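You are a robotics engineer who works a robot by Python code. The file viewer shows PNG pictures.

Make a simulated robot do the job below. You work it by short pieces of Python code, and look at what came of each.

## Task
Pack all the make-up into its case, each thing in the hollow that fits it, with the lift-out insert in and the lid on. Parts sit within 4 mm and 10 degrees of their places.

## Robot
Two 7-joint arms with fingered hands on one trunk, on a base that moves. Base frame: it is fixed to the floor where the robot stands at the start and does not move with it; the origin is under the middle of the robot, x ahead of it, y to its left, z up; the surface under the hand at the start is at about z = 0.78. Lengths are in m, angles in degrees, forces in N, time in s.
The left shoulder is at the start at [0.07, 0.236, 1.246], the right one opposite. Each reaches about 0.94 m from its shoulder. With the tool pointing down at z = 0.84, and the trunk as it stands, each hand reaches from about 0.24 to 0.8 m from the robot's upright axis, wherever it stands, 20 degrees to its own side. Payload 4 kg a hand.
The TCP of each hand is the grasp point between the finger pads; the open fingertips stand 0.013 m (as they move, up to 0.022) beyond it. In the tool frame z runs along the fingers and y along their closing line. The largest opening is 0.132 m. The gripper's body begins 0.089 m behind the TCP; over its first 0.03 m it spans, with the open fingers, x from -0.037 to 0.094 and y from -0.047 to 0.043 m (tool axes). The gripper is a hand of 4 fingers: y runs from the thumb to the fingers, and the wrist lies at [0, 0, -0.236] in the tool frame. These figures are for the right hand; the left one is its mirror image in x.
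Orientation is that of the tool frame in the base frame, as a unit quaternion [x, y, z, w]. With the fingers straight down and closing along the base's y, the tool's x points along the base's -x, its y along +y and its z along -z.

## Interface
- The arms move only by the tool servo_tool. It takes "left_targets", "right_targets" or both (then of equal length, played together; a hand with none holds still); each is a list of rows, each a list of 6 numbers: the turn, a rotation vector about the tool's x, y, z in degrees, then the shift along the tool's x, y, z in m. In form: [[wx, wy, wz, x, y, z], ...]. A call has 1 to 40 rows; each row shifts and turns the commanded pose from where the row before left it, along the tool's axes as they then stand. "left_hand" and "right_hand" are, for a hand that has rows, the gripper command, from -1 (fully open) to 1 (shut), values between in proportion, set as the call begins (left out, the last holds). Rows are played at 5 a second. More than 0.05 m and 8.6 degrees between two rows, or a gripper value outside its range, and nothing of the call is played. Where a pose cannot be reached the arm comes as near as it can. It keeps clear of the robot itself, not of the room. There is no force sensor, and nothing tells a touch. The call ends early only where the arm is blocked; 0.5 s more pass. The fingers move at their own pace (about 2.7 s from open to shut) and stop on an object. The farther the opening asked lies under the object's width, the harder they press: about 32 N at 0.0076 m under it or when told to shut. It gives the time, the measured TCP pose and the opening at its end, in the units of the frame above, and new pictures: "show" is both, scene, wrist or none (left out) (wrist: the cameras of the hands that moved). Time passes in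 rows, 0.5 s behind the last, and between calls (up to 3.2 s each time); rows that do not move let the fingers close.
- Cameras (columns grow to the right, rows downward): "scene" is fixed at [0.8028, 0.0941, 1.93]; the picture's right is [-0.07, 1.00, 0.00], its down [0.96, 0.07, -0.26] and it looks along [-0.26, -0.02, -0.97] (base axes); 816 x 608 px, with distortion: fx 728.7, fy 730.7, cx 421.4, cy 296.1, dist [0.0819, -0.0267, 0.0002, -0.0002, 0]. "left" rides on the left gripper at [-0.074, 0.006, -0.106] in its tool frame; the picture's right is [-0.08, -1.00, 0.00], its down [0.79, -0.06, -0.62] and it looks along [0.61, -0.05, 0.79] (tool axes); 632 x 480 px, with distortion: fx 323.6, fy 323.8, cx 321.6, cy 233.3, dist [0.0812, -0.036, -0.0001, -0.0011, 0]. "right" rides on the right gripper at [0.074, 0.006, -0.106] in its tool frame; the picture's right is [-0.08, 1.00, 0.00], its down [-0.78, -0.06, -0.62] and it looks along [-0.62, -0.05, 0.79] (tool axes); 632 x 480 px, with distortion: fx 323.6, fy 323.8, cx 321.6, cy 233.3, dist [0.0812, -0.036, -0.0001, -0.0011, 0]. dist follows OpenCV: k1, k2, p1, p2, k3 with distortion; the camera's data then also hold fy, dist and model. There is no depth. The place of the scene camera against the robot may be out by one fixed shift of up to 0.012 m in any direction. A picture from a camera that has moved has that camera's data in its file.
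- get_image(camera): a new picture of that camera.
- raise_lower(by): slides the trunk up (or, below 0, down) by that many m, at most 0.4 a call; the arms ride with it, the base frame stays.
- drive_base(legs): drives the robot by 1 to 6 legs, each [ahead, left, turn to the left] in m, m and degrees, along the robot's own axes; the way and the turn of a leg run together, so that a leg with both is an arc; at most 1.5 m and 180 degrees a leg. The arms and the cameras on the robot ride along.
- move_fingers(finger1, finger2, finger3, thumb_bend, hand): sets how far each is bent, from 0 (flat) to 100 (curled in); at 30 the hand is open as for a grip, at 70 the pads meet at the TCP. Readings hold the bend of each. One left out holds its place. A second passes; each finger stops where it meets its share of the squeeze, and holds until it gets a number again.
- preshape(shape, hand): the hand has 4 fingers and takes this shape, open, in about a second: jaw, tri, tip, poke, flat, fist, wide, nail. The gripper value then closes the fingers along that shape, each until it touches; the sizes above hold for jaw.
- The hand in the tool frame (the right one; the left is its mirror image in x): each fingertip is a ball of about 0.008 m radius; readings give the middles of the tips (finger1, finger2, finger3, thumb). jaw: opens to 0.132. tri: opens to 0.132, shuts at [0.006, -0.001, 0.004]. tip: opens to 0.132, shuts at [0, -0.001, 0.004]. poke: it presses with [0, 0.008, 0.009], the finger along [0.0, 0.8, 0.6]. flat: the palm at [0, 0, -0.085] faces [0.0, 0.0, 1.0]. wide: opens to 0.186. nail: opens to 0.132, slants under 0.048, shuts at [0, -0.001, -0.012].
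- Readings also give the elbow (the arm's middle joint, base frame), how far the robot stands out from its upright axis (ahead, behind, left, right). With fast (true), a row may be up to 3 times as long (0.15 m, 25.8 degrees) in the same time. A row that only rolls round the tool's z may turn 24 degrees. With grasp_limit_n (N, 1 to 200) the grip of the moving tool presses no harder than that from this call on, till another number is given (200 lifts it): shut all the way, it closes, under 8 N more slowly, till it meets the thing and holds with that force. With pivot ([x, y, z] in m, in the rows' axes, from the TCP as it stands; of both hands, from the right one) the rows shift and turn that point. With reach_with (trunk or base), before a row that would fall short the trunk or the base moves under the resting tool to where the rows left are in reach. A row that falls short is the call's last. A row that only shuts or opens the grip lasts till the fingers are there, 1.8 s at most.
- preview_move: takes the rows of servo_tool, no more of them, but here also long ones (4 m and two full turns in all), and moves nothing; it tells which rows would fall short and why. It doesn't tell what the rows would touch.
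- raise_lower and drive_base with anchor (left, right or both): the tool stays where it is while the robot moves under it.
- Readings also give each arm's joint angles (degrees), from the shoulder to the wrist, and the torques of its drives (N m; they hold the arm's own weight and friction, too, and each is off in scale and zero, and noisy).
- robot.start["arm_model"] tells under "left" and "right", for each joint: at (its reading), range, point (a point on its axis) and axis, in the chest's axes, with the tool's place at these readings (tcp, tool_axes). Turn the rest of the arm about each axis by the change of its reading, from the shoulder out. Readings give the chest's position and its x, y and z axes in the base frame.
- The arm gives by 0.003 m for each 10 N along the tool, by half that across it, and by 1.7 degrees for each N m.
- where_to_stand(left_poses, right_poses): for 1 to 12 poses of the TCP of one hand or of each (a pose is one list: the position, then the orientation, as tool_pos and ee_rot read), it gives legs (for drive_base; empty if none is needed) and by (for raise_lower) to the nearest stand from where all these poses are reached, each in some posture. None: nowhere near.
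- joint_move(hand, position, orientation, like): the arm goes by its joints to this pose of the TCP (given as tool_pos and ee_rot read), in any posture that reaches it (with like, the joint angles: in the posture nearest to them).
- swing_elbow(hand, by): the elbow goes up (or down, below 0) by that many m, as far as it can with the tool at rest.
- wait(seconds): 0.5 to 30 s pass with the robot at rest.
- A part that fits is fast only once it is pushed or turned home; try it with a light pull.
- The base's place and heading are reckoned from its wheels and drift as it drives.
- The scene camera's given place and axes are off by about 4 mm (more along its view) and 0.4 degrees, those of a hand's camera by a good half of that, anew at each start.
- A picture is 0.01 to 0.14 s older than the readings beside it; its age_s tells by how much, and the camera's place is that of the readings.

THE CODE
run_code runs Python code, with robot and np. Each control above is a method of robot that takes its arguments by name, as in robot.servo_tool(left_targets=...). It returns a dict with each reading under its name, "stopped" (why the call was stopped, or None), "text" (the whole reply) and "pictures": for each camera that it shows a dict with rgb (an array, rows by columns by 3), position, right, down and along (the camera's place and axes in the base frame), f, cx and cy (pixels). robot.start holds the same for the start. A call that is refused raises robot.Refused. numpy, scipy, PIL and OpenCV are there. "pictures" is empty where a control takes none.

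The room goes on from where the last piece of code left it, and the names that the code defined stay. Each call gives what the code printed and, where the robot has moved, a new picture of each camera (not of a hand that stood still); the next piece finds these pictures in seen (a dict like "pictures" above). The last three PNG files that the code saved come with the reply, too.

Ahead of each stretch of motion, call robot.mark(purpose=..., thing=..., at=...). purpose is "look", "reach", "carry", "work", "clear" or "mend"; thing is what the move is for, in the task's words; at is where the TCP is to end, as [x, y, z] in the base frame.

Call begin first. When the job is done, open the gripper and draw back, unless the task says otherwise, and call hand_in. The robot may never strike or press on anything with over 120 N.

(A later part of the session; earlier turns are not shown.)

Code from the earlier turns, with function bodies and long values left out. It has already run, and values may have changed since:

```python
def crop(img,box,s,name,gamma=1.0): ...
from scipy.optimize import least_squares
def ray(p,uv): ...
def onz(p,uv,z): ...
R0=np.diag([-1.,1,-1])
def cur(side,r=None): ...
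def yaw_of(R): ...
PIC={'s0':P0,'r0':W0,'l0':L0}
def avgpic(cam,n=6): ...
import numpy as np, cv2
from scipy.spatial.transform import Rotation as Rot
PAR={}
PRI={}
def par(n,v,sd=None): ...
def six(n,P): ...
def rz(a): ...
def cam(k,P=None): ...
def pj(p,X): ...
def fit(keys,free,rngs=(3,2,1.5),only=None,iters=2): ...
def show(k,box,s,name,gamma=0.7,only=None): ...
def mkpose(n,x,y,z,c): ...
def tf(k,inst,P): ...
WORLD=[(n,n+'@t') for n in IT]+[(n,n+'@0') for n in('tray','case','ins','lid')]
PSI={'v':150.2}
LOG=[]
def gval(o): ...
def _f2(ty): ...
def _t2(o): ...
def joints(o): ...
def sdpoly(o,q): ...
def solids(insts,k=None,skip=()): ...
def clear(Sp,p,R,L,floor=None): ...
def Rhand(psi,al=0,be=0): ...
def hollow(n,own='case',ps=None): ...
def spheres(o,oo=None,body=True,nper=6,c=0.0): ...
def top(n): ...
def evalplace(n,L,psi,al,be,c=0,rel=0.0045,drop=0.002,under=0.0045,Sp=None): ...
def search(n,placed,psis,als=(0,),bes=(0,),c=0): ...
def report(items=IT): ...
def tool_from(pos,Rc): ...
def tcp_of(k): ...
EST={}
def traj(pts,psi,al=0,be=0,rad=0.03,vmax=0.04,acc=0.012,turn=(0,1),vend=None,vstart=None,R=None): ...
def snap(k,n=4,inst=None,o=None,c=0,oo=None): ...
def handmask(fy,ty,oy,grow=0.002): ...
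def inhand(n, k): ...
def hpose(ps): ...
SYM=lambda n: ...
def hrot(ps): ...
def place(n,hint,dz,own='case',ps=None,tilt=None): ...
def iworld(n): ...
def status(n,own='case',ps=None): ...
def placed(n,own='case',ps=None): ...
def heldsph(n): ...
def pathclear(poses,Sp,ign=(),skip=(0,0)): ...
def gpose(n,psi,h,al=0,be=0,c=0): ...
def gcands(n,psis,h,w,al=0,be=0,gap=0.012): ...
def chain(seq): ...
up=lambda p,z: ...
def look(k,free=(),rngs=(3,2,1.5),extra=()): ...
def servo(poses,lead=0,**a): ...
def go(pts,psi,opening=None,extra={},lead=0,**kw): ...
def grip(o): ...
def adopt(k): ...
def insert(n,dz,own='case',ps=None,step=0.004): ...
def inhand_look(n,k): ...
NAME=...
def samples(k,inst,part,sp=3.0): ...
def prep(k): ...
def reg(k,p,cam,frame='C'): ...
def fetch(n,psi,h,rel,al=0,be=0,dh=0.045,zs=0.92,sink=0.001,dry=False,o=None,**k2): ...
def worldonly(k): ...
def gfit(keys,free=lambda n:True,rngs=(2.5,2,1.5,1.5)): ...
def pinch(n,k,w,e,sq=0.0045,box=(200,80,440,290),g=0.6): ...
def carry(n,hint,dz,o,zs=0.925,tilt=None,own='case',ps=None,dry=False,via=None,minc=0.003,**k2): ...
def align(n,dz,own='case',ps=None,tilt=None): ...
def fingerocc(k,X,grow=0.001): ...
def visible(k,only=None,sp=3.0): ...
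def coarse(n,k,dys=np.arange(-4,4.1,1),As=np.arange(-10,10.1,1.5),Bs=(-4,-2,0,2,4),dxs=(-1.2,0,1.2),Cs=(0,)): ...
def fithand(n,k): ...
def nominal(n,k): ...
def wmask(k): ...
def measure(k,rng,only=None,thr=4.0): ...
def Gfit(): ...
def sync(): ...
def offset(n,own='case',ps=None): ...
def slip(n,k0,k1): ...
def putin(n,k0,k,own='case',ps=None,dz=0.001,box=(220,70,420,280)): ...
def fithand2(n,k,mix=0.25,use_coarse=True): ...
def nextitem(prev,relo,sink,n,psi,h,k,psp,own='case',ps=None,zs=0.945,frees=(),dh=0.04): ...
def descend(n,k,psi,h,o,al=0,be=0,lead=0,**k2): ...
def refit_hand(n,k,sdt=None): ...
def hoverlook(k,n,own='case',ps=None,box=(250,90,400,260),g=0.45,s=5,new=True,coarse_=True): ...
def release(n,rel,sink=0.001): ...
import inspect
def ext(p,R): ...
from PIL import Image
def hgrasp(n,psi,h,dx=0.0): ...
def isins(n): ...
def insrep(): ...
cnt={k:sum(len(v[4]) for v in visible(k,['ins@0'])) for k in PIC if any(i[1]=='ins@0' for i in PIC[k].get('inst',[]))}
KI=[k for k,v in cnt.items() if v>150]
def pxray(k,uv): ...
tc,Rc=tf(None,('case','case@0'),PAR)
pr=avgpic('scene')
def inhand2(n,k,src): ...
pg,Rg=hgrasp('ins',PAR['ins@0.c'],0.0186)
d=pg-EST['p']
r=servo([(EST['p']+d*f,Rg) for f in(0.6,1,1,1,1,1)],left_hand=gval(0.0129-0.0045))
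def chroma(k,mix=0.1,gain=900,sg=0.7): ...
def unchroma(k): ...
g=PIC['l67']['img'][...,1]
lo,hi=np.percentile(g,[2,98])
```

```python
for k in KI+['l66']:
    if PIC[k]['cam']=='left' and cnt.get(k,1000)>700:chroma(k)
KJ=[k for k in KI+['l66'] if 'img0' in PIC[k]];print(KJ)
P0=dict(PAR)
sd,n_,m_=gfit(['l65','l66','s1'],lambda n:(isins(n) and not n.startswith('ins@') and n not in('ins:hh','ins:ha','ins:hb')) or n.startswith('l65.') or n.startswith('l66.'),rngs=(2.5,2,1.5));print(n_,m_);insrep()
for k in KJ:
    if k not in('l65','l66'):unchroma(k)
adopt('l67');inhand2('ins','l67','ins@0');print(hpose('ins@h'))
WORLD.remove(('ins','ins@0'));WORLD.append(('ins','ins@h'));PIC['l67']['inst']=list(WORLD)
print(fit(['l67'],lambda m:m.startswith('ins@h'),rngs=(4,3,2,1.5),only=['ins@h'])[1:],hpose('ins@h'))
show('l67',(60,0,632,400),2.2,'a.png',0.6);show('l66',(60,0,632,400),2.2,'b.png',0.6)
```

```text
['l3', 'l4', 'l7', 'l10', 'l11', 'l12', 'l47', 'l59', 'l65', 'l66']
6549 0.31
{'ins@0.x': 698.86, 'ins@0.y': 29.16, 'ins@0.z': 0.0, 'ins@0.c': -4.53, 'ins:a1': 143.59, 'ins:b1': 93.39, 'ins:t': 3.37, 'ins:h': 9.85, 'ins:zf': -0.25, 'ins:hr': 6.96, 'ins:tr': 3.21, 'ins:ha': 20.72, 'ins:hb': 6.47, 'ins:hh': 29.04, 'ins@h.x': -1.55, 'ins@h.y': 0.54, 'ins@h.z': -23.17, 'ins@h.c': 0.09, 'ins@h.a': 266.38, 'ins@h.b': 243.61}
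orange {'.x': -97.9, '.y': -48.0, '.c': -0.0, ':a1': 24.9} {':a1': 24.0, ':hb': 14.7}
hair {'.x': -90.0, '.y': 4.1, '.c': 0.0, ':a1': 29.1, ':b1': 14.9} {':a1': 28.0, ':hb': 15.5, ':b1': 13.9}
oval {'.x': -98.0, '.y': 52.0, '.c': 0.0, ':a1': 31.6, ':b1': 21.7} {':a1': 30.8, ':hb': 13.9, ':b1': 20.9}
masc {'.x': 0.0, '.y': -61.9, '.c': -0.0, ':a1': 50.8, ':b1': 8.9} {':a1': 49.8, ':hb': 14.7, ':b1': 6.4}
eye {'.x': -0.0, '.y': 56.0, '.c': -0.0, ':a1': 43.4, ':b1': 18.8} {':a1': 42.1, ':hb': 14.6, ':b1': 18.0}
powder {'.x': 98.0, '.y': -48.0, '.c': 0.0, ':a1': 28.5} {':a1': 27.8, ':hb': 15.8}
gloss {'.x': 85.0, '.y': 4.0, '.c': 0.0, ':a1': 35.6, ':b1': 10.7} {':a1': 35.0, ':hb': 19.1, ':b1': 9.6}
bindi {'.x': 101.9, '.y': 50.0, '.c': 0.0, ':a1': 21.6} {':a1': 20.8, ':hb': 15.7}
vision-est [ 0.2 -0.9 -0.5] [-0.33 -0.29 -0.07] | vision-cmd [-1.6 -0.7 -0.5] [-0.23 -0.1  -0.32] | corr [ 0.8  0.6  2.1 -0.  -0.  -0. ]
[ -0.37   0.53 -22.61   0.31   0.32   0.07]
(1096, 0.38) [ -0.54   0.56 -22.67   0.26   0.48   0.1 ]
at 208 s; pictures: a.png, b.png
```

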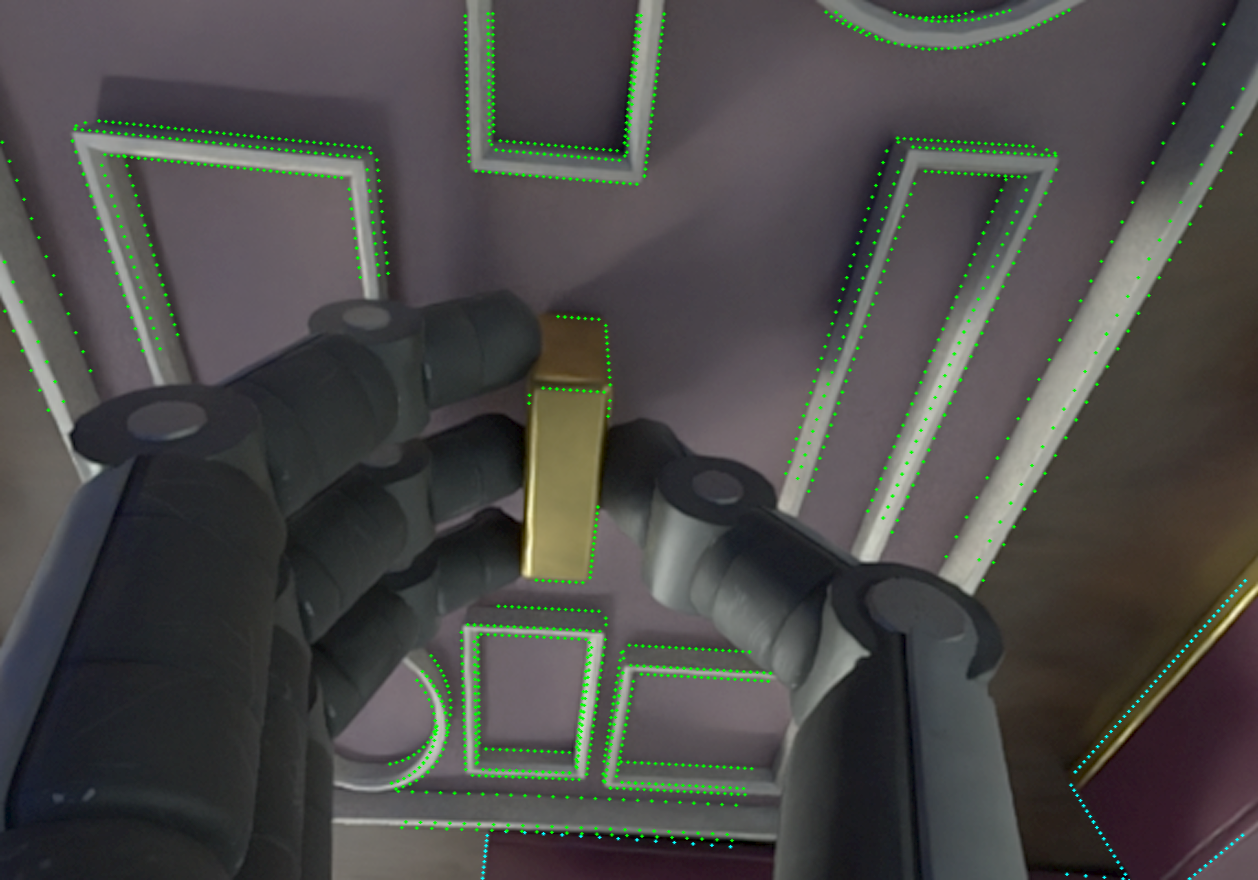

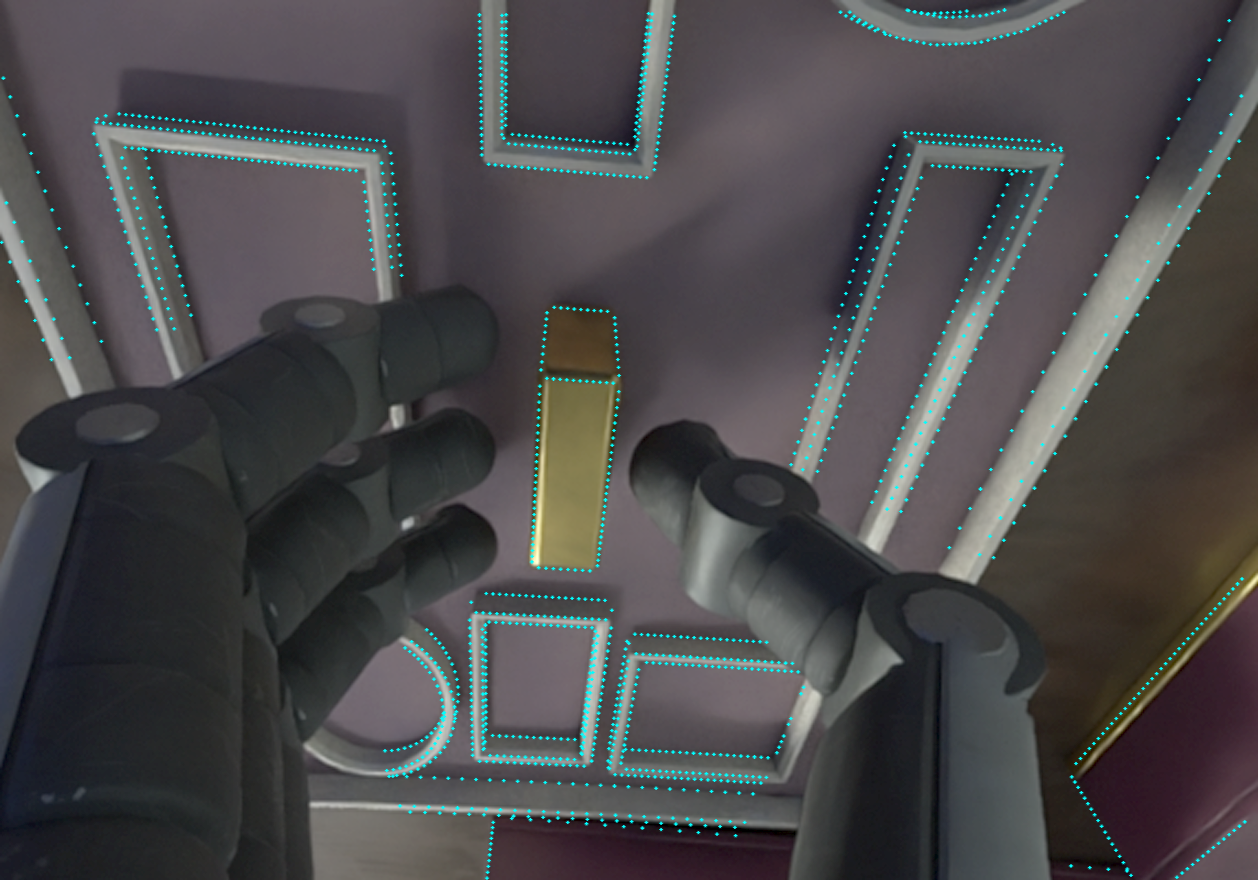

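```python
PL=P0;ZSEAT=0.0665
def seatpose(n,dz,yawoff,zseat,dxy=(0,0)):
    h=n+'@h';tc,Rc=tf(None,('case','case@0'),PAR);iy=PAR['case@0.c']+yawoff
    H=rz(iy)@hrot(h).T
    return tc+Rc@[dxy[0],dxy[1],0]+[0,0,zseat+dz]-H@six(h,PAR)[:3],H@R0,iy-PAR[h+'.c']
def corners(n,p,R):
    a,b=(0.147,0.097) if n=='ins' else (0.158,0.108)
    H=R@R0.T;h=n+'@h';Q=H@hrot(h);t=p+H@six(h,PAR)[:3]
    return np.array([t+Q@[a*u,b*v,-0.002] for u,v in((1,1),(1,0),(1,-1),(0,-1),(-1,-1),(-1,0),(-1,1),(0,1))])
sync();pp,Rp,psi=seatpose('ins',0.045,90,ZSEAT)
kw=dict(R=Rp,rad=[(0.035,0.06),(0.07,0.015)],vstart=(0.004,0.005),turn=(0.11,-0.03),vend=(0.008,0.005),vmax=0.028,acc=0.006)
pts=[up(EST['p'],0.938),up(pp,0.938),pp]
poses,rows=traj(pts,psi,**kw)
for p,R in poses:
    c=corners('ins',p,R);print(p.round(3),round(yaw_of(R),1) if False else '',c[:,0].min().round(3),c[:,0].max().round(3),c[:,1].min().round(3),c[:,2].min().round(3))
print(robot.preview_move(left_targets=rows)['text'][:100]);rr=robot.start;print(np.round(LOG[-1]['right_fingertips'],3), LOG[-1]['right_tool_pos'] if 'right_tool_pos' in LOG[-1] else list(LOG[-1].keys()))
p,R=cur('right');print((p+np.array(LOG[-1]['right_fingertips'])@R.T).round(3))
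```

```text
[0.699 0.03  0.811]  0.545 0.853 -0.078 0.786
[0.699 0.03  0.818]  0.545 0.853 -0.078 0.793
[0.699 0.03  0.83 ]  0.545 0.853 -0.078 0.805
[0.699 0.03  0.848]  0.545 0.853 -0.078 0.823
[0.699 0.03  0.872]  0.545 0.853 -0.078 0.847
[0.699 0.03  0.899]  0.545 0.853 -0.078 0.874
[0.692 0.027 0.924]  0.539 0.843 -0.078 0.899
[0.669 0.018 0.936]  0.517 0.82 -0.086 0.911
[0.644 0.008 0.938]  0.481 0.805 -0.113 0.913
[ 0.621 -0.     0.938]  0.45 0.79 -0.138 0.913
[ 0.6   -0.008  0.938]  0.424 0.774 -0.16 0.913
[ 0.58  -0.016  0.938]  0.403 0.755 -0.179 0.913
[ 0.56  -0.024  0.938]  0.385 0.734 -0.194 0.913
[ 0.54  -0.031  0.938]  0.371 0.708 -0.206 0.913
[ 0.519 -0.039  0.938]  0.359 0.679 -0.215 0.913
[ 0.497 -0.048  0.938]  0.349 0.645 -0.222 0.913
[ 0.472 -0.057  0.938]  0.338 0.605 -0.226 0.913
[ 0.449 -0.066  0.937]  0.327 0.57 -0.228 0.912
[ 0.432 -0.073  0.935]  0.317 0.546 -0.231 0.91
[ 0.42  -0.077  0.931]  0.305 0.534 -0.236 0.906
[ 0.415 -0.079  0.926]  0.3 0.529 -0.238 0.901
[ 0.414 -0.08   0.921]  0.299 0.529 -0.238 0.896
[ 0.414 -0.08   0.918]  0.299 0.529 -0.238 0.894
every row is in reach
left fingertips at the last pose, as now bent (base frame): [[0.405, -0.055, 0
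[[ 0.023  0.074  0.005]
 [-0.     0.074  0.005]
 [-0.022  0.074  0.005]
 [ 0.    -0.075  0.004]] [0.1803, -0.1958, 0.9154]
[[ 0.192 -0.12   0.911]
 [ 0.214 -0.129  0.911]
 [ 0.233 -0.14   0.911]
 [ 0.147 -0.263  0.911]]
at 208 s; pictures: scene
```

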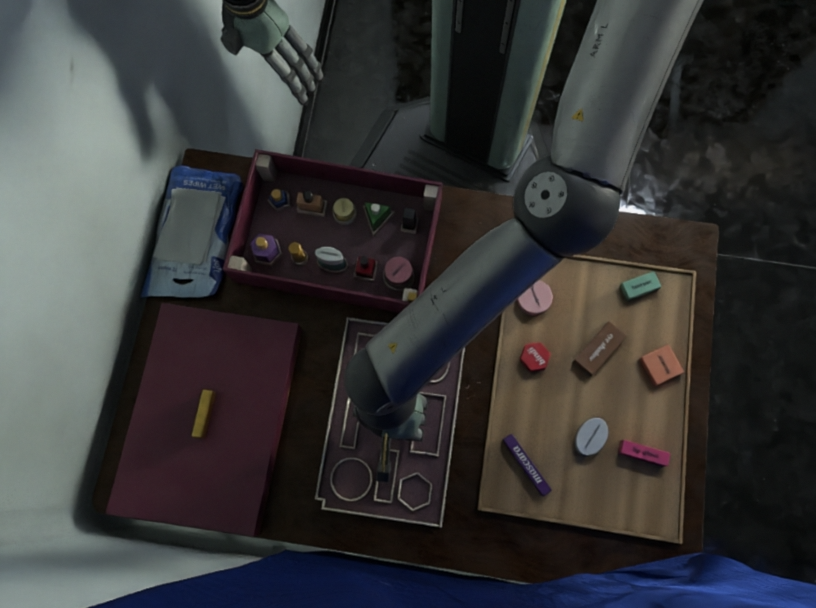

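```python
def sreg(k,n=8,mask=None):
    reg(k,avgpic('scene',n),'scene');PIC[k]['inst']=list(WORLD);PIC[k]['tcp']=(EST['p'].copy(),EST['R'].copy())
    if mask is not None:PIC[k]['mask']=mask
    return PIC[k]
print([k for k in PAR if k.startswith('s1') or k.startswith('scene') or k.startswith('right') or k.startswith('r0')], PIC['s1'].keys(), PIC['s1'].get('mask',np.zeros(1)).dtype, PIC['s1'].get('mask',np.zeros(1)).mean())
sreg('s5');show('s5',(220,140,450,320),5,'a.png',0.5);crop(PIC['s5']['rgb'],(220,140,450,320),5,'b.png',0.5)
print(PIC['l67']['mask'].dtype,PIC['l67']['mask'].mean())
```

```text
Traceback (most recent call last):
  File "code109", line 5, in <module>
    print([k for k in PAR if k.startswith('s1') or k.startswith('scene') or k.startswith('right') or k.startswith('r0')], PIC['s1'].keys(), PIC['s1'].get('mask',np.zeros(1)).dtype, PIC['s1'].get('mask',np.zeros(1)).mean())
                                                                                                                                            ^^^^^^^^^^^^^^^^^^^^^^^^^^^^^^^^^^^^^^^
AttributeError: 'NoneType' object has no attribute 'dtype'
at 208 s; pictures: none, as the robot has not moved
```

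```python
print([k for k in PAR if k.split('.')[0] in('s1','s2','s3','scene','right','r0','r2','left')], [(k,type(v).__name__) for k,v in PIC['s2'].items() if k in('mask','w','frame','tcp')])
sreg('s5');show('s5',(220,140,450,320),5,'a.png',0.5);crop(PIC['s5']['rgb'],(220,140,450,320),5,'b.png',0.5)
print(PIC['l67']['mask'].dtype,PIC['l67']['mask'].mean(),PIC['l67']['mask'][400,100],PIC['l67']['mask'][50,300]);print({k:v for k,v in PRI.items() if k.startswith('s5') or k.startswith('l67')})
```

```text
['scene.x', 'scene.y', 'scene.z', 'scene.a', 'scene.b', 'scene.c', 'left.x', 'left.y', 'left.z', 'left.a', 'left.b', 'left.c', 'right.x', 'right.y', 'right.z', 'right.a', 'right.b', 'right.c', 'r0.x', 'r0.y', 'r0.z', 'r0.a', 'r0.b', 'r0.c', 'r2.x', 'r2.y', 'r2.z', 'r2.a', 'r2.b', 'r2.c'] [('frame', 'str'), ('mask', 'NoneType')]
uint8 0.4106638976793249 1 0
{'l67.x': (0, 0.0006), 'l67.y': (0, 0.0006), 'l67.z': (0, 0.0006), 'l67.a': (0, 0.05), 'l67.b': (0, 0.05), 'l67.c': (0, 0.05)}
at 208 s; pictures: a.png, b.png
```

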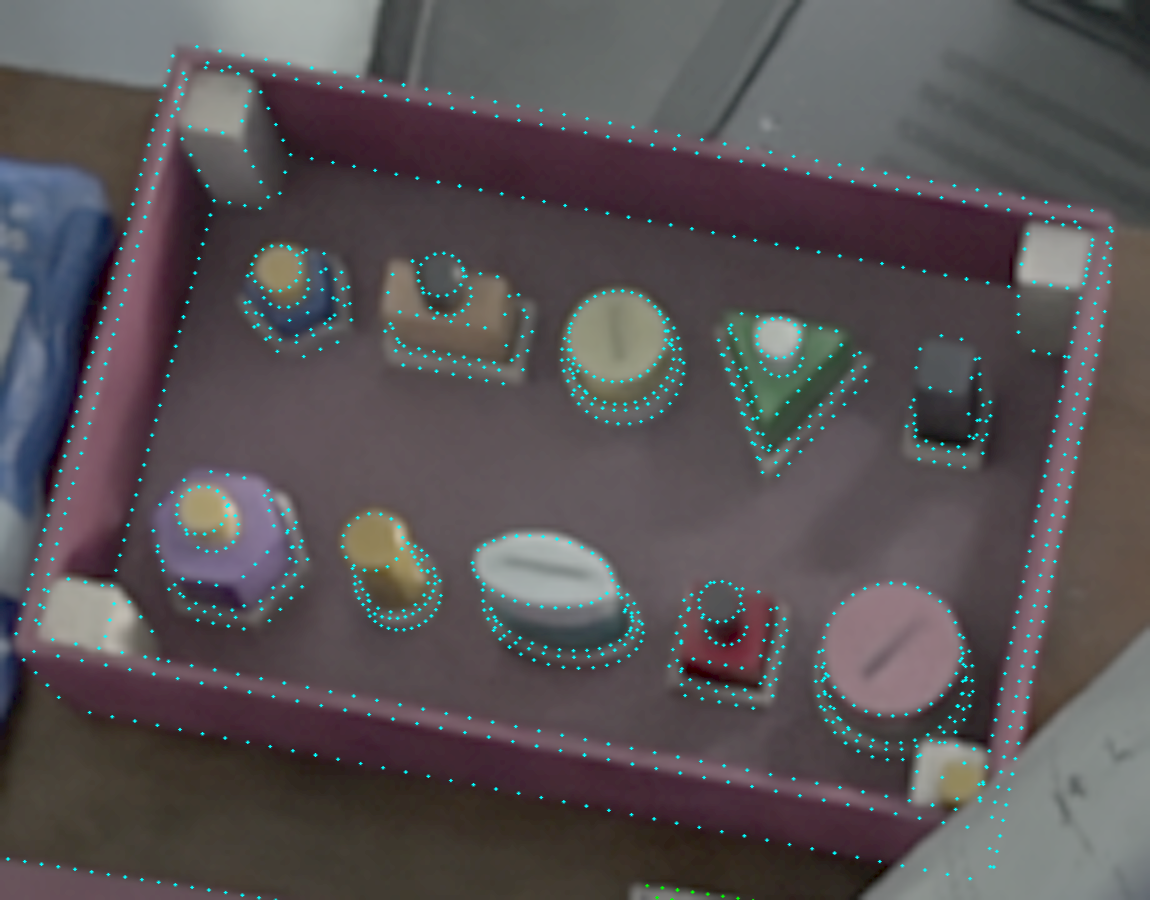

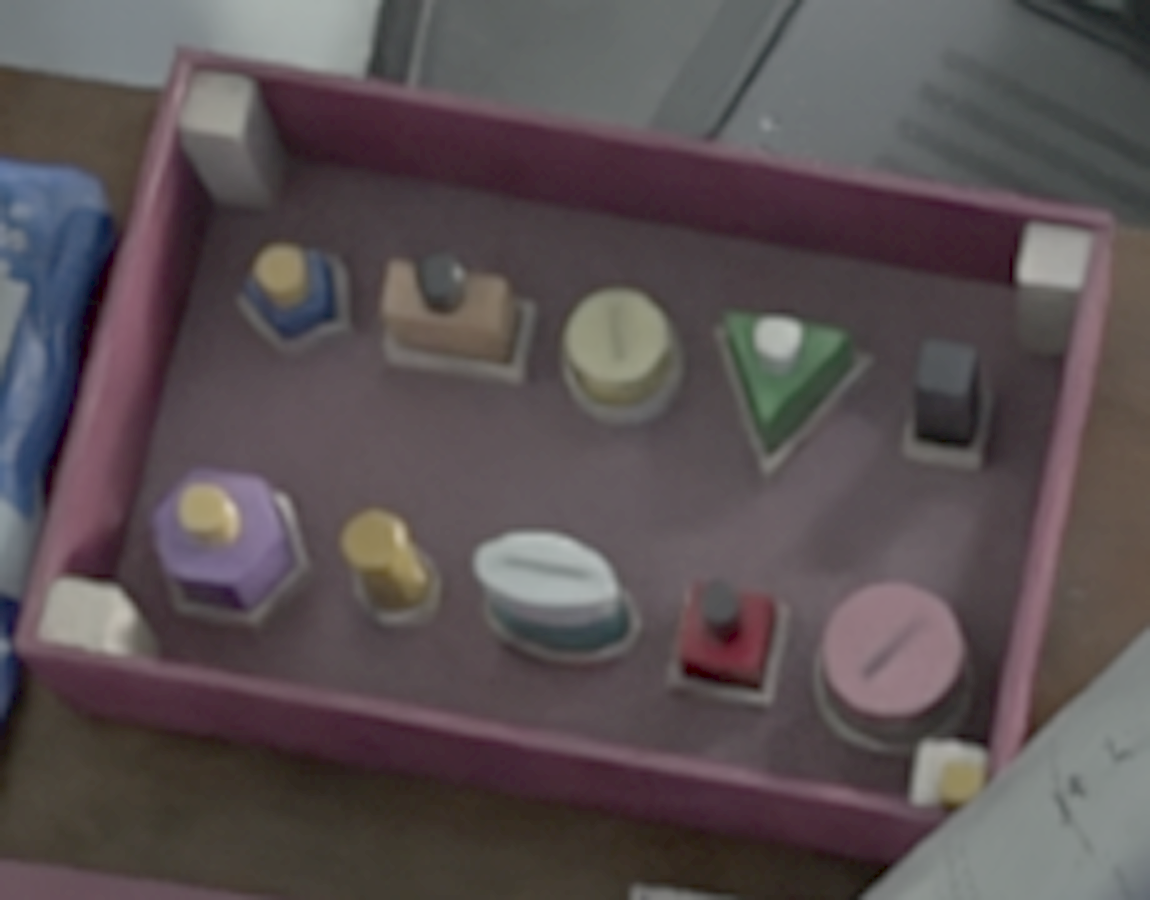

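```python
RM=np.zeros((480,632),np.uint8)
cv2.fillPoly(RM,[(np.array([[745,160],[830,150],[900,195],[948,240],[948,720],[60,720],[75,440],[160,280],[255,280],[320,660],[400,630],[560,625],[672,630],[680,560],[712,450],[700,330],[722,250],[745,245]])/1.5).astype(np.int32)],1)
def rreg(k,n=8):
    reg(k,avgpic('right',n),'right');PIC[k]['inst']=list(WORLD);PIC[k]['tcp']=(EST['p'].copy(),EST['R'].copy());PIC[k]['mask']=RM.copy()
    for s_,sd in zip('xyzabc',(0.002,)*3+(0.4,)*3):PRI[k+'.'+s_]=(0,sd)
rreg('r5');print(fit(['r5'],lambda m:m.startswith('r5.'),rngs=(6,4,3,2,1.5),only=worldonly('r5'))[1:],(six('r5',PAR)*[1e3,1e3,1e3,1,1,1]).round(2));show('r5',(330,170,530,440),4,'b.png',0.7)
robot.mark(purpose='carry',thing=NAME['ins'],at=seatpose('ins',0,90,ZSEAT)[0].round(3).tolist())
r=go(pts,psi,**kw);print(np.array(r['left_fingertips']).round(4).tolist())
snap('l68');chroma('l68');print(fit(['l68'],lambda m:m.startswith('ins@h'),rngs=(8,6,4,3,2,1.5),only=['ins@h'])[1:],hpose('ins@h'));show('l68',(0,0,632,480),2,'a.png',0.6)
```

```text
(410, 0.31) [ 0.47  0.28  1.32 -0.04  0.13 -0.12]
rows 23 err mm [-0.6 -0.8  1.3] deg [ 0.35 -0.05 -0.19] open 0.0135 q [82, 5, -110, 97, -71, -11, 18] t 213.5
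[[-0.0238, 0.0137, 0.0042], [0.0001, 0.0128, 0.0044], [0.0227, 0.0129, 0.0054], [-0.0001, -0.014, 0.0014]]
(996, 0.41) [ -0.9   -0.36 -22.84  -1.87   0.75   0.67]
at 214 s; pictures: scene, left, b.png, a.png
```

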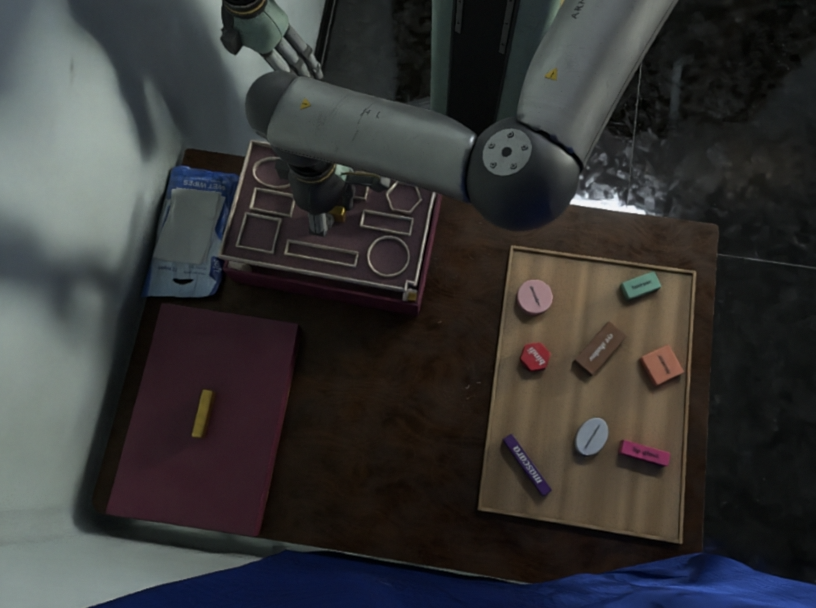

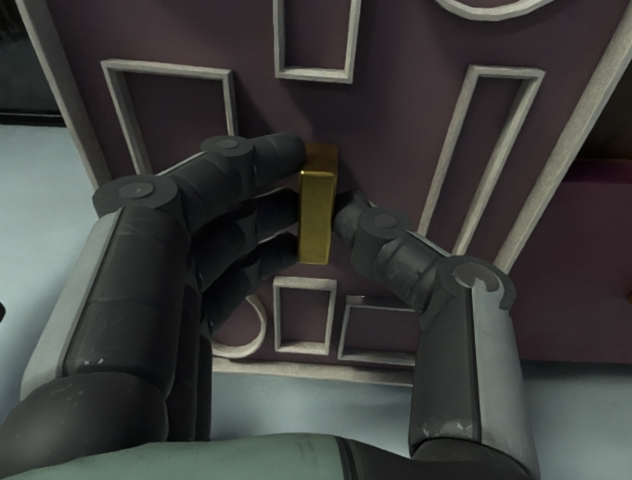

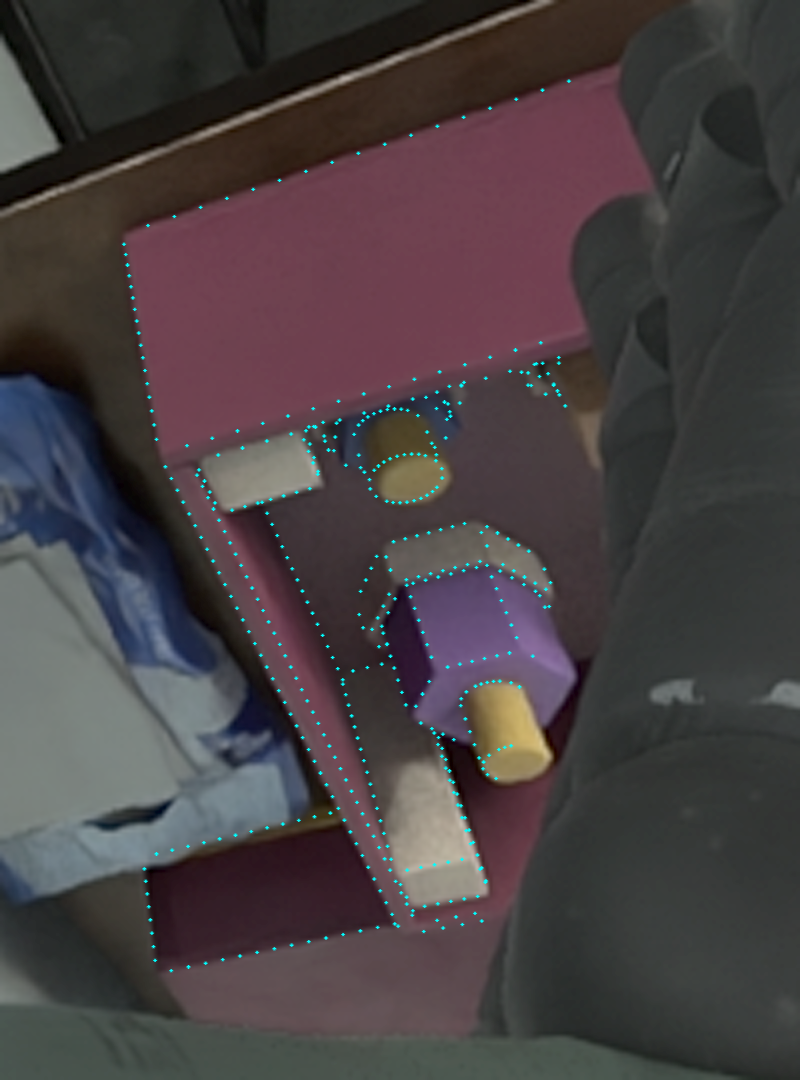

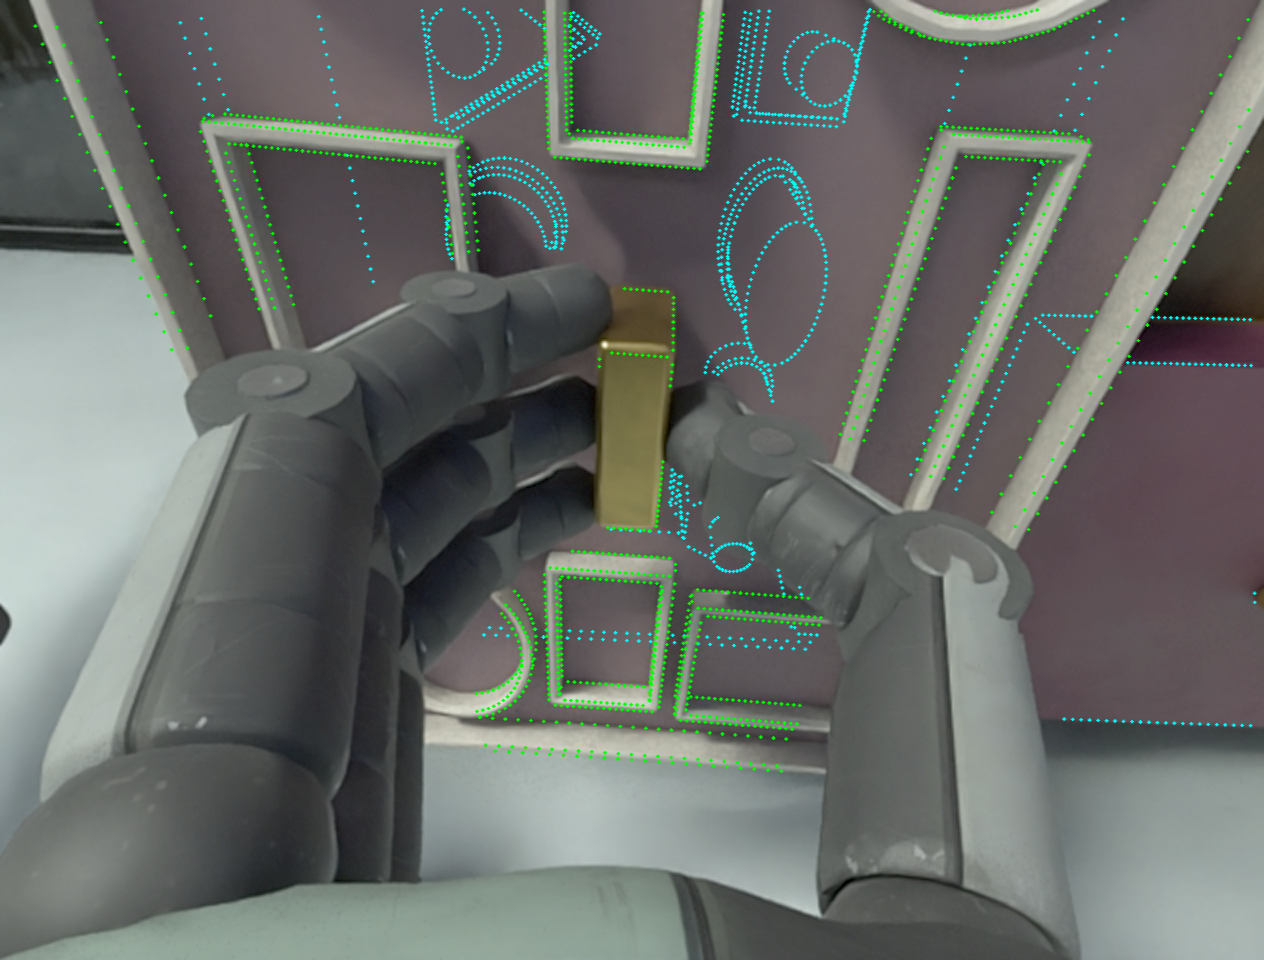

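```python
def wpose(n):
    t,R=iworld(n);yw=np.degrees(np.arctan2(R[1,0],R[0,0]));e=Rot.from_matrix(R@rz(-yw)).as_rotvec(degrees=True)
    ps=n+'@w';mkpose(ps,*t,yw);par(ps+'.a',e[0],2);par(ps+'.b',e[1],2);return ps
def rel(n,ps,yawoff=90):
    tc,Rc=tf(None,('case','case@0'),PAR);t,R=tf(None,(n,ps),PAR) if ps else iworld(n);Q=Rc.T@R
    return ((Rc.T@(t-tc))*1000).round(2),'yaw',round(float(np.degrees(np.arctan2(Q[1,0],Q[0,0]))-yawoff),2),'tilt',np.degrees(Q[:2,2]).round(2)
OUT=[('case','case@0'),('lid','lid@0'),('tray','tray@0')]
wpose('ins');print('est',rel('ins','ins@w'))
SM=np.zeros((608,816),np.uint8);cv2.fillPoly(SM,[np.array([[240,60],[700,0],[600,240],[470,235],[395,200],[395,190],[355,200],[350,240],[300,240],[285,190],[270,160],[240,130]])],1)
sreg('s6',mask=SM);PIC['s6']['inst']=OUT+[('ins','ins@w')]
rreg('r6');PIC['r6']['inst']=OUT+[('ins','ins@w')]
print(np.abs(PIC['r6']['position']-PIC['r5']['position']).max())
for s_ in 'xyzabc':PAR['r6.'+s_]=PAR['r5.'+s_]
show('s6',(210,130,450,320),5,'a.png',0.5);show('r6',(330,170,530,440),4,'b.png',0.7);show('l68',(0,0,200,220),4,'c.png',0.6,only=['ins@h'])
```

```text
est (array([  0.92,  -0.36, 111.33]), 'yaw', 0.55, 'tilt', array([-2.14,  0.27]))
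0.0007000000000000062
at 214 s; pictures: a.png, b.png, c.png
```

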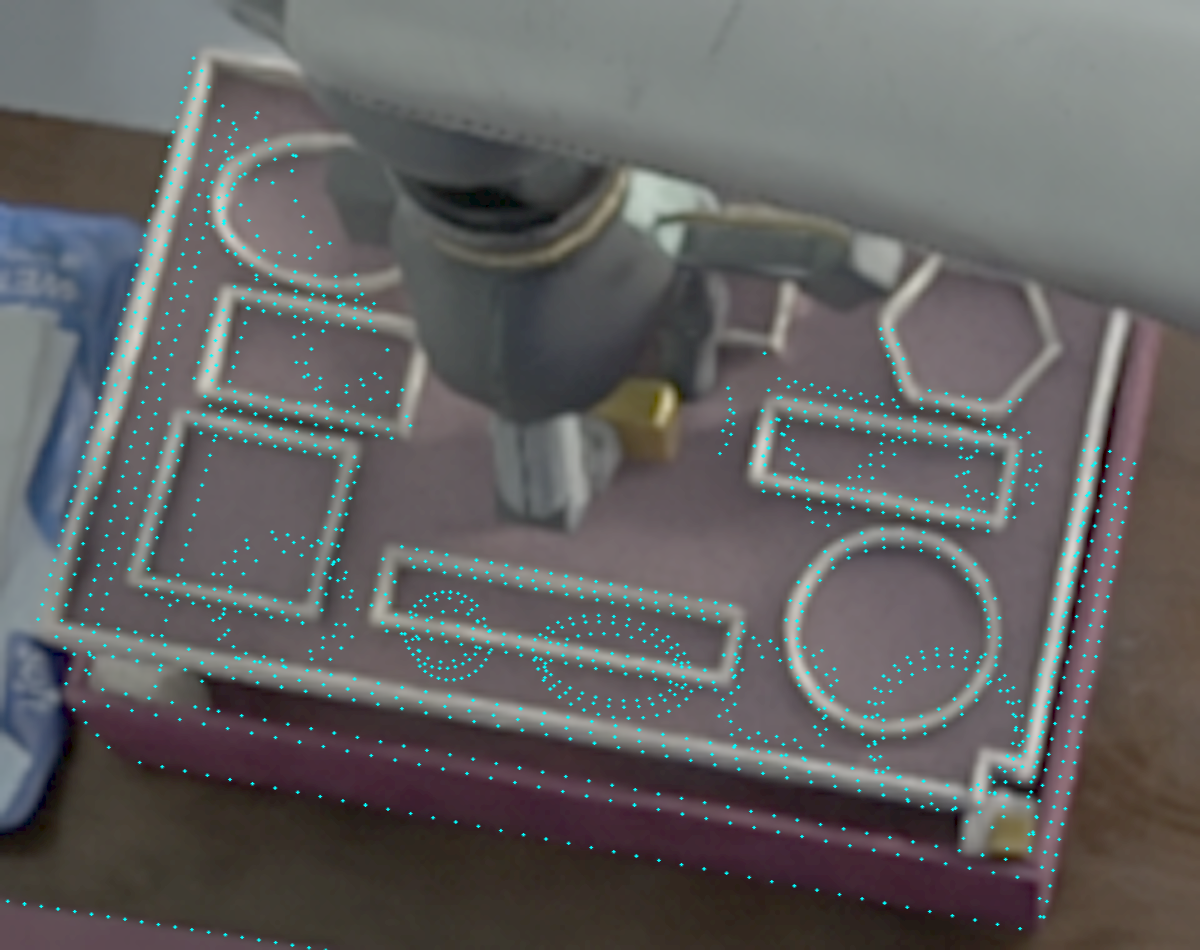

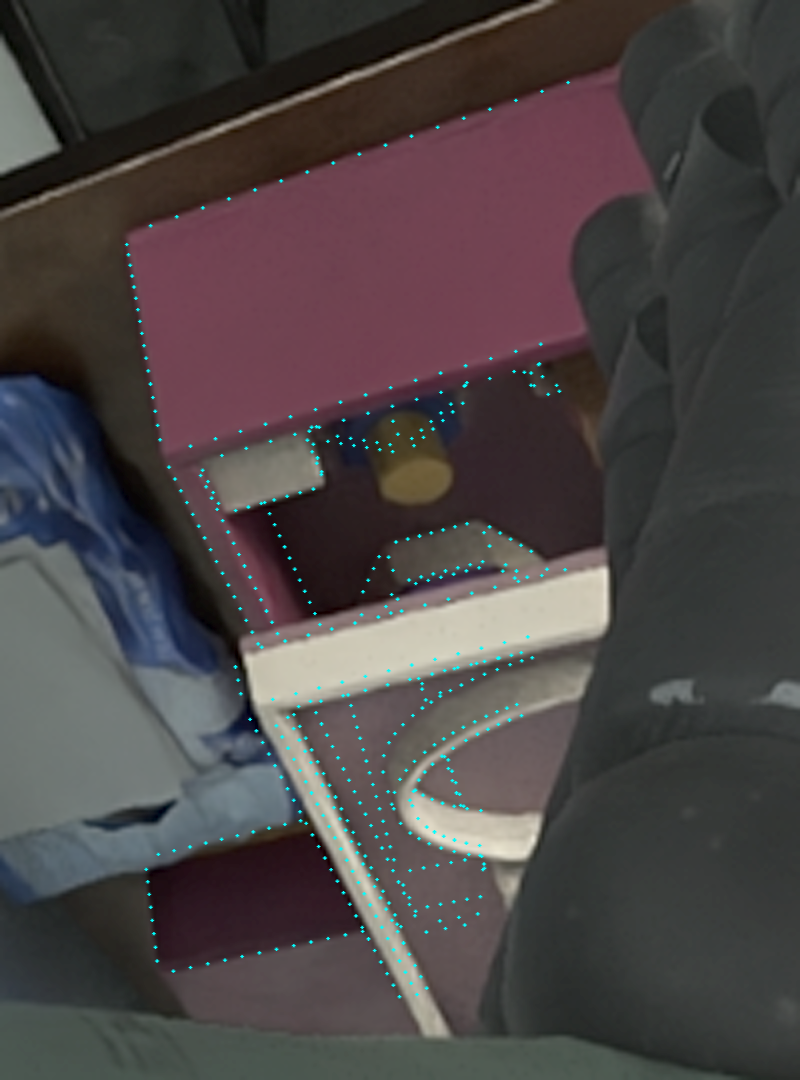

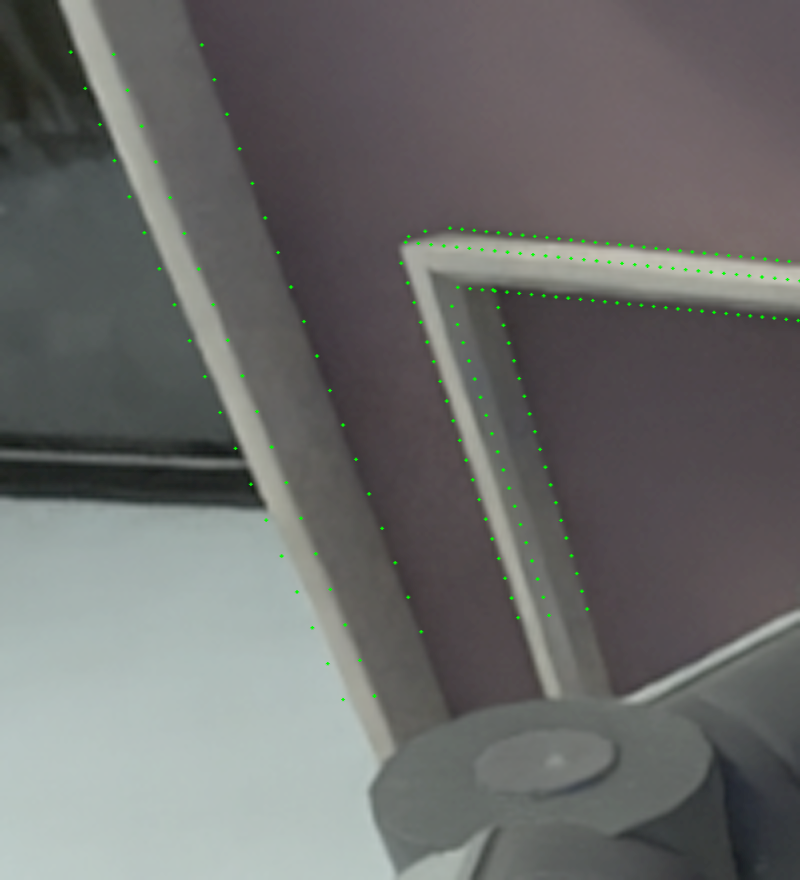

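```python
SHK=[n for n in PAR if isins(n) and not n.startswith('ins@')]
PC={n:PAR[n] for n in SHK};PLm={n:PL[n] for n in SHK}
for n in SHK:
    if n[0]=='H' and '.' in n:PLm[n]=PC[n]
def setmodel(M):PAR.update(M)
def rsame(k,ref='r5'):
    for q in('position','right','down','along','R0'):PIC[k][q]=PIC[ref][q]
    for s_ in 'xyzabc':PAR[k+'.'+s_]=PAR[ref+'.'+s_]
rsame('r6');setmodel(PLm)
for ks in(['s6'],['s6','r6']):
    wpose('ins');PRI['ins@w.z']=(PAR['ins@w.z'],0.001);PRI['ins@w.a']=(PAR['ins@w.a'],0.3);PRI['ins@w.b']=(PAR['ins@w.b'],0.3)
    print(ks,fit(ks,lambda m:m.startswith('ins@w'),rngs=(2.5,2,1.5,1.2),only=['ins@w'])[1:],rel('ins','ins@w'))
print(fit(['s6','r6'],lambda m:m.startswith('ins@w') or m in('ins:a1','ins:b1','ins:t','ins:h'),rngs=(2,1.5,1.2),only=['ins@w'])[1:],rel('ins','ins@w'),[round(PAR[m]*1e3,2) for m in('ins:a1','ins:b1','ins:t','ins:h')])
show('s6',(210,130,450,320),5,'a.png',0.5,only=['ins@w']);show('r6',(370,260,500,440),6,'b.png',0.7)
print(cur('left')[0]-EST['p'])
```

```text
['s6'] (826, 0.36) (array([  0.22,  -0.09, 111.03]), 'yaw', 0.37, 'tilt', array([-2.19,  0.01]))
['s6', 'r6'] (981, 0.38) (array([  0.79,   0.61, 112.83]), 'yaw', 0.25, 'tilt', array([-2.07, -0.1 ]))
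(982, 0.37) (array([  0.74,   0.32, 112.53]), 'yaw', 0.32, 'tilt', array([-2.07,  0.04])) [np.float64(143.19), np.float64(93.17), np.float64(2.71), np.float64(9.83)]
[-0.00056018 -0.00076403  0.00127521]
at 214 s; pictures: a.png, b.png
```

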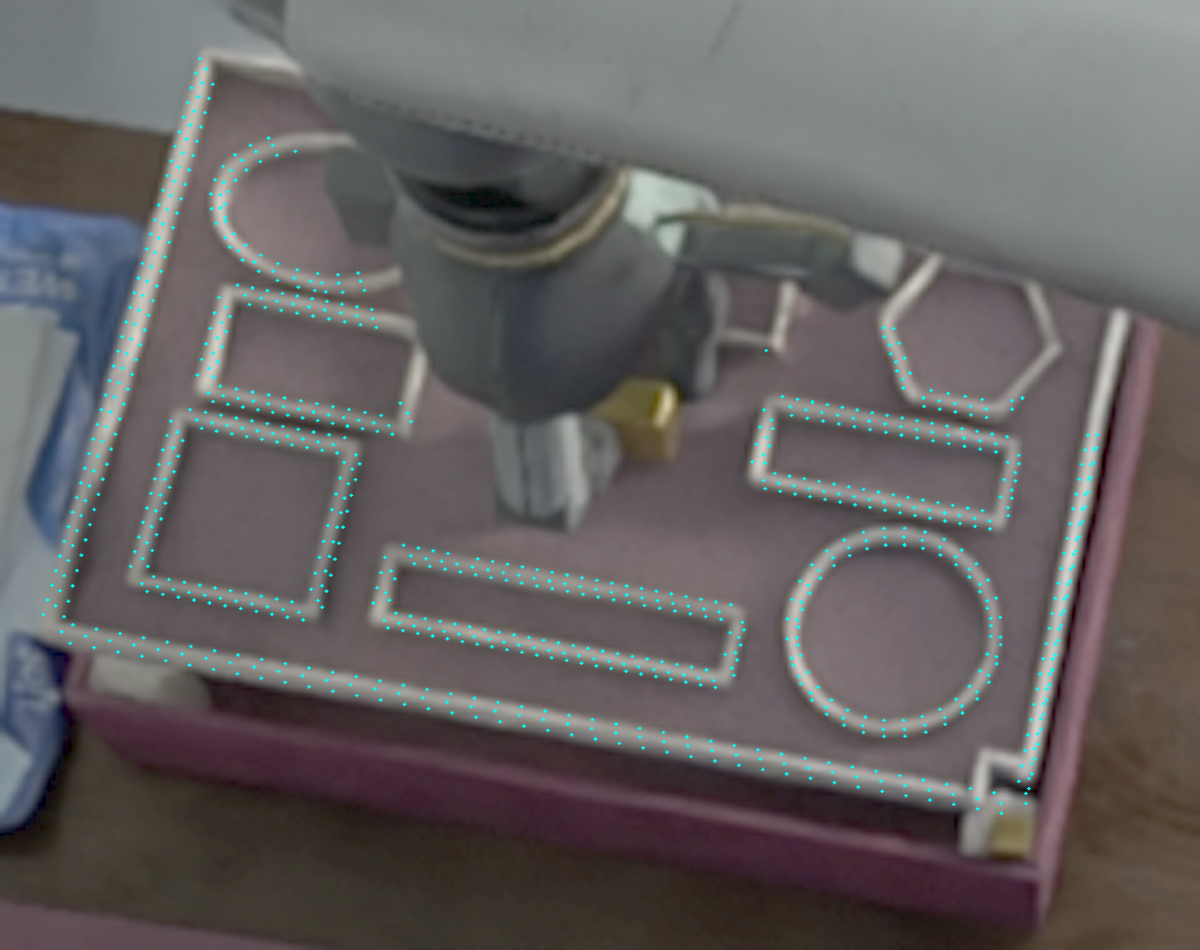

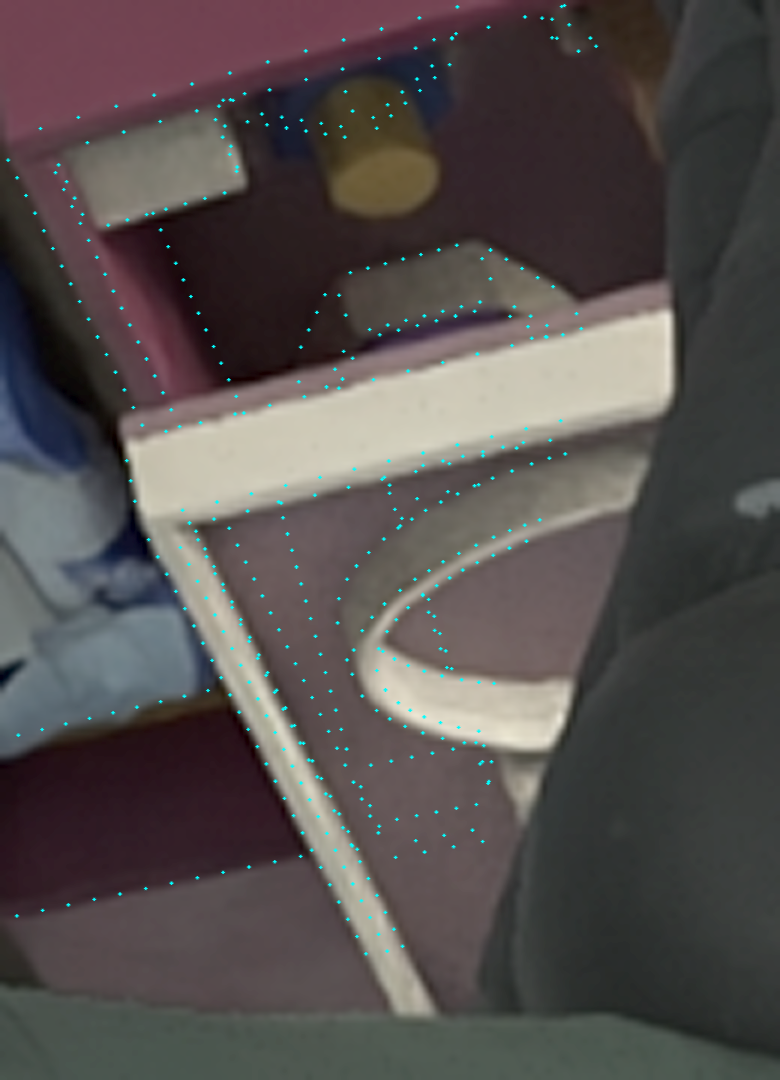

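```python
def adoptw(n):
    t,R=tf(None,(n,n+'@w'),PAR);h=n+'@h';H=R@hrot(h).T;p=t-H@six(h,PAR)[:3];Rn=H@R0
    print('vision-est',((p-EST['p'])*1000).round(1),Rot.from_matrix(Rn@EST['R'].T).as_rotvec(degrees=True).round(2));EST['p'],EST['R']=p,Rn
def inslook(kl,ks,kr,n='ins',pl=True):
    setmodel(PC);snap(kl);chroma(kl);print(fit([kl],lambda m:m.startswith('ins@h'),rngs=(6,4,3,2,1.5),only=['ins@h'])[1:],hpose('ins@h'));setmodel(PLm)
    sreg(ks,mask=SM);PIC[ks]['inst']=OUT+[('ins','ins@w')];rreg(kr);PIC[kr]['inst']=OUT+[('ins','ins@w')];rsame(kr)
    wpose('ins');print('est',rel('ins','ins@w'))
    for kk in([ks],[ks,kr]):
        wpose('ins');PRI['ins@w.z']=(PAR['ins@w.z'],0.0006);PRI['ins@w.a']=(PAR['ins@w.a'],0.2);PRI['ins@w.b']=(PAR['ins@w.b'],0.2)
        print(kk,fit(kk,lambda m:m.startswith('ins@w'),rngs=(2.5,2,1.5,1.2),only=['ins@w'])[1:],rel('ins','ins@w'))
    crop(PIC[ks]['rgb'],(210,130,450,320),5,'a.png',0.5);show(kr,(350,230,500,440),5,'b.png',0.7,only=['ins@w'])
for m in('ins:a1','ins:b1','ins:t','ins:h'):PLm[m]=PAR[m]
adoptw('ins');ZSEAT=0.0674
pp,Rp,psi=seatpose('ins',0.0100,90,ZSEAT)
p1=seatpose('ins',0.030,90,ZSEAT)[0]
poses=[blend_ for blend_ in [(EST['p']*0.6+p1*0.4,Rot.from_rotvec(0.5*Rot.from_matrix(Rp@EST['R'].T).as_rotvec()).as_matrix()@EST['R']),(p1,Rp)]]+[(pp+[0,0,z],Rp) for z in(0.012,0.006,0.002,0)]
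r=servo(poses);PSI['v']=psi
inslook('l69','s7','r7')
```

```text
vision-est [-0.1  0.6  1.2] [ 0.25  0.04 -0.23]
rows 6 err mm [ 0.5 -1.6 -1.8] deg [-0.24 -0.18  0.38] open 0.0123 q [78, 5, -112, 92, -67, -11, 14] t 215.0
(991, 0.4) [ -0.9   -0.44 -23.07  -0.65   0.75   0.06]
est (array([ 0.08,  0.  , 77.17]), 'yaw', -0.6, 'tilt', array([ 1.23, -0.01]))
['s7'] (837, 0.27) (array([ 0.51, -1.1 , 77.29]), 'yaw', -0.32, 'tilt', array([1.15, 0.06]))
['s7', 'r7'] (1098, 0.28) (array([ 0.45, -1.01, 77.05]), 'yaw', -0.38, 'tilt', array([ 1.11, -0.  ]))
at 215 s; pictures: scene, left, a.png, b.png
```

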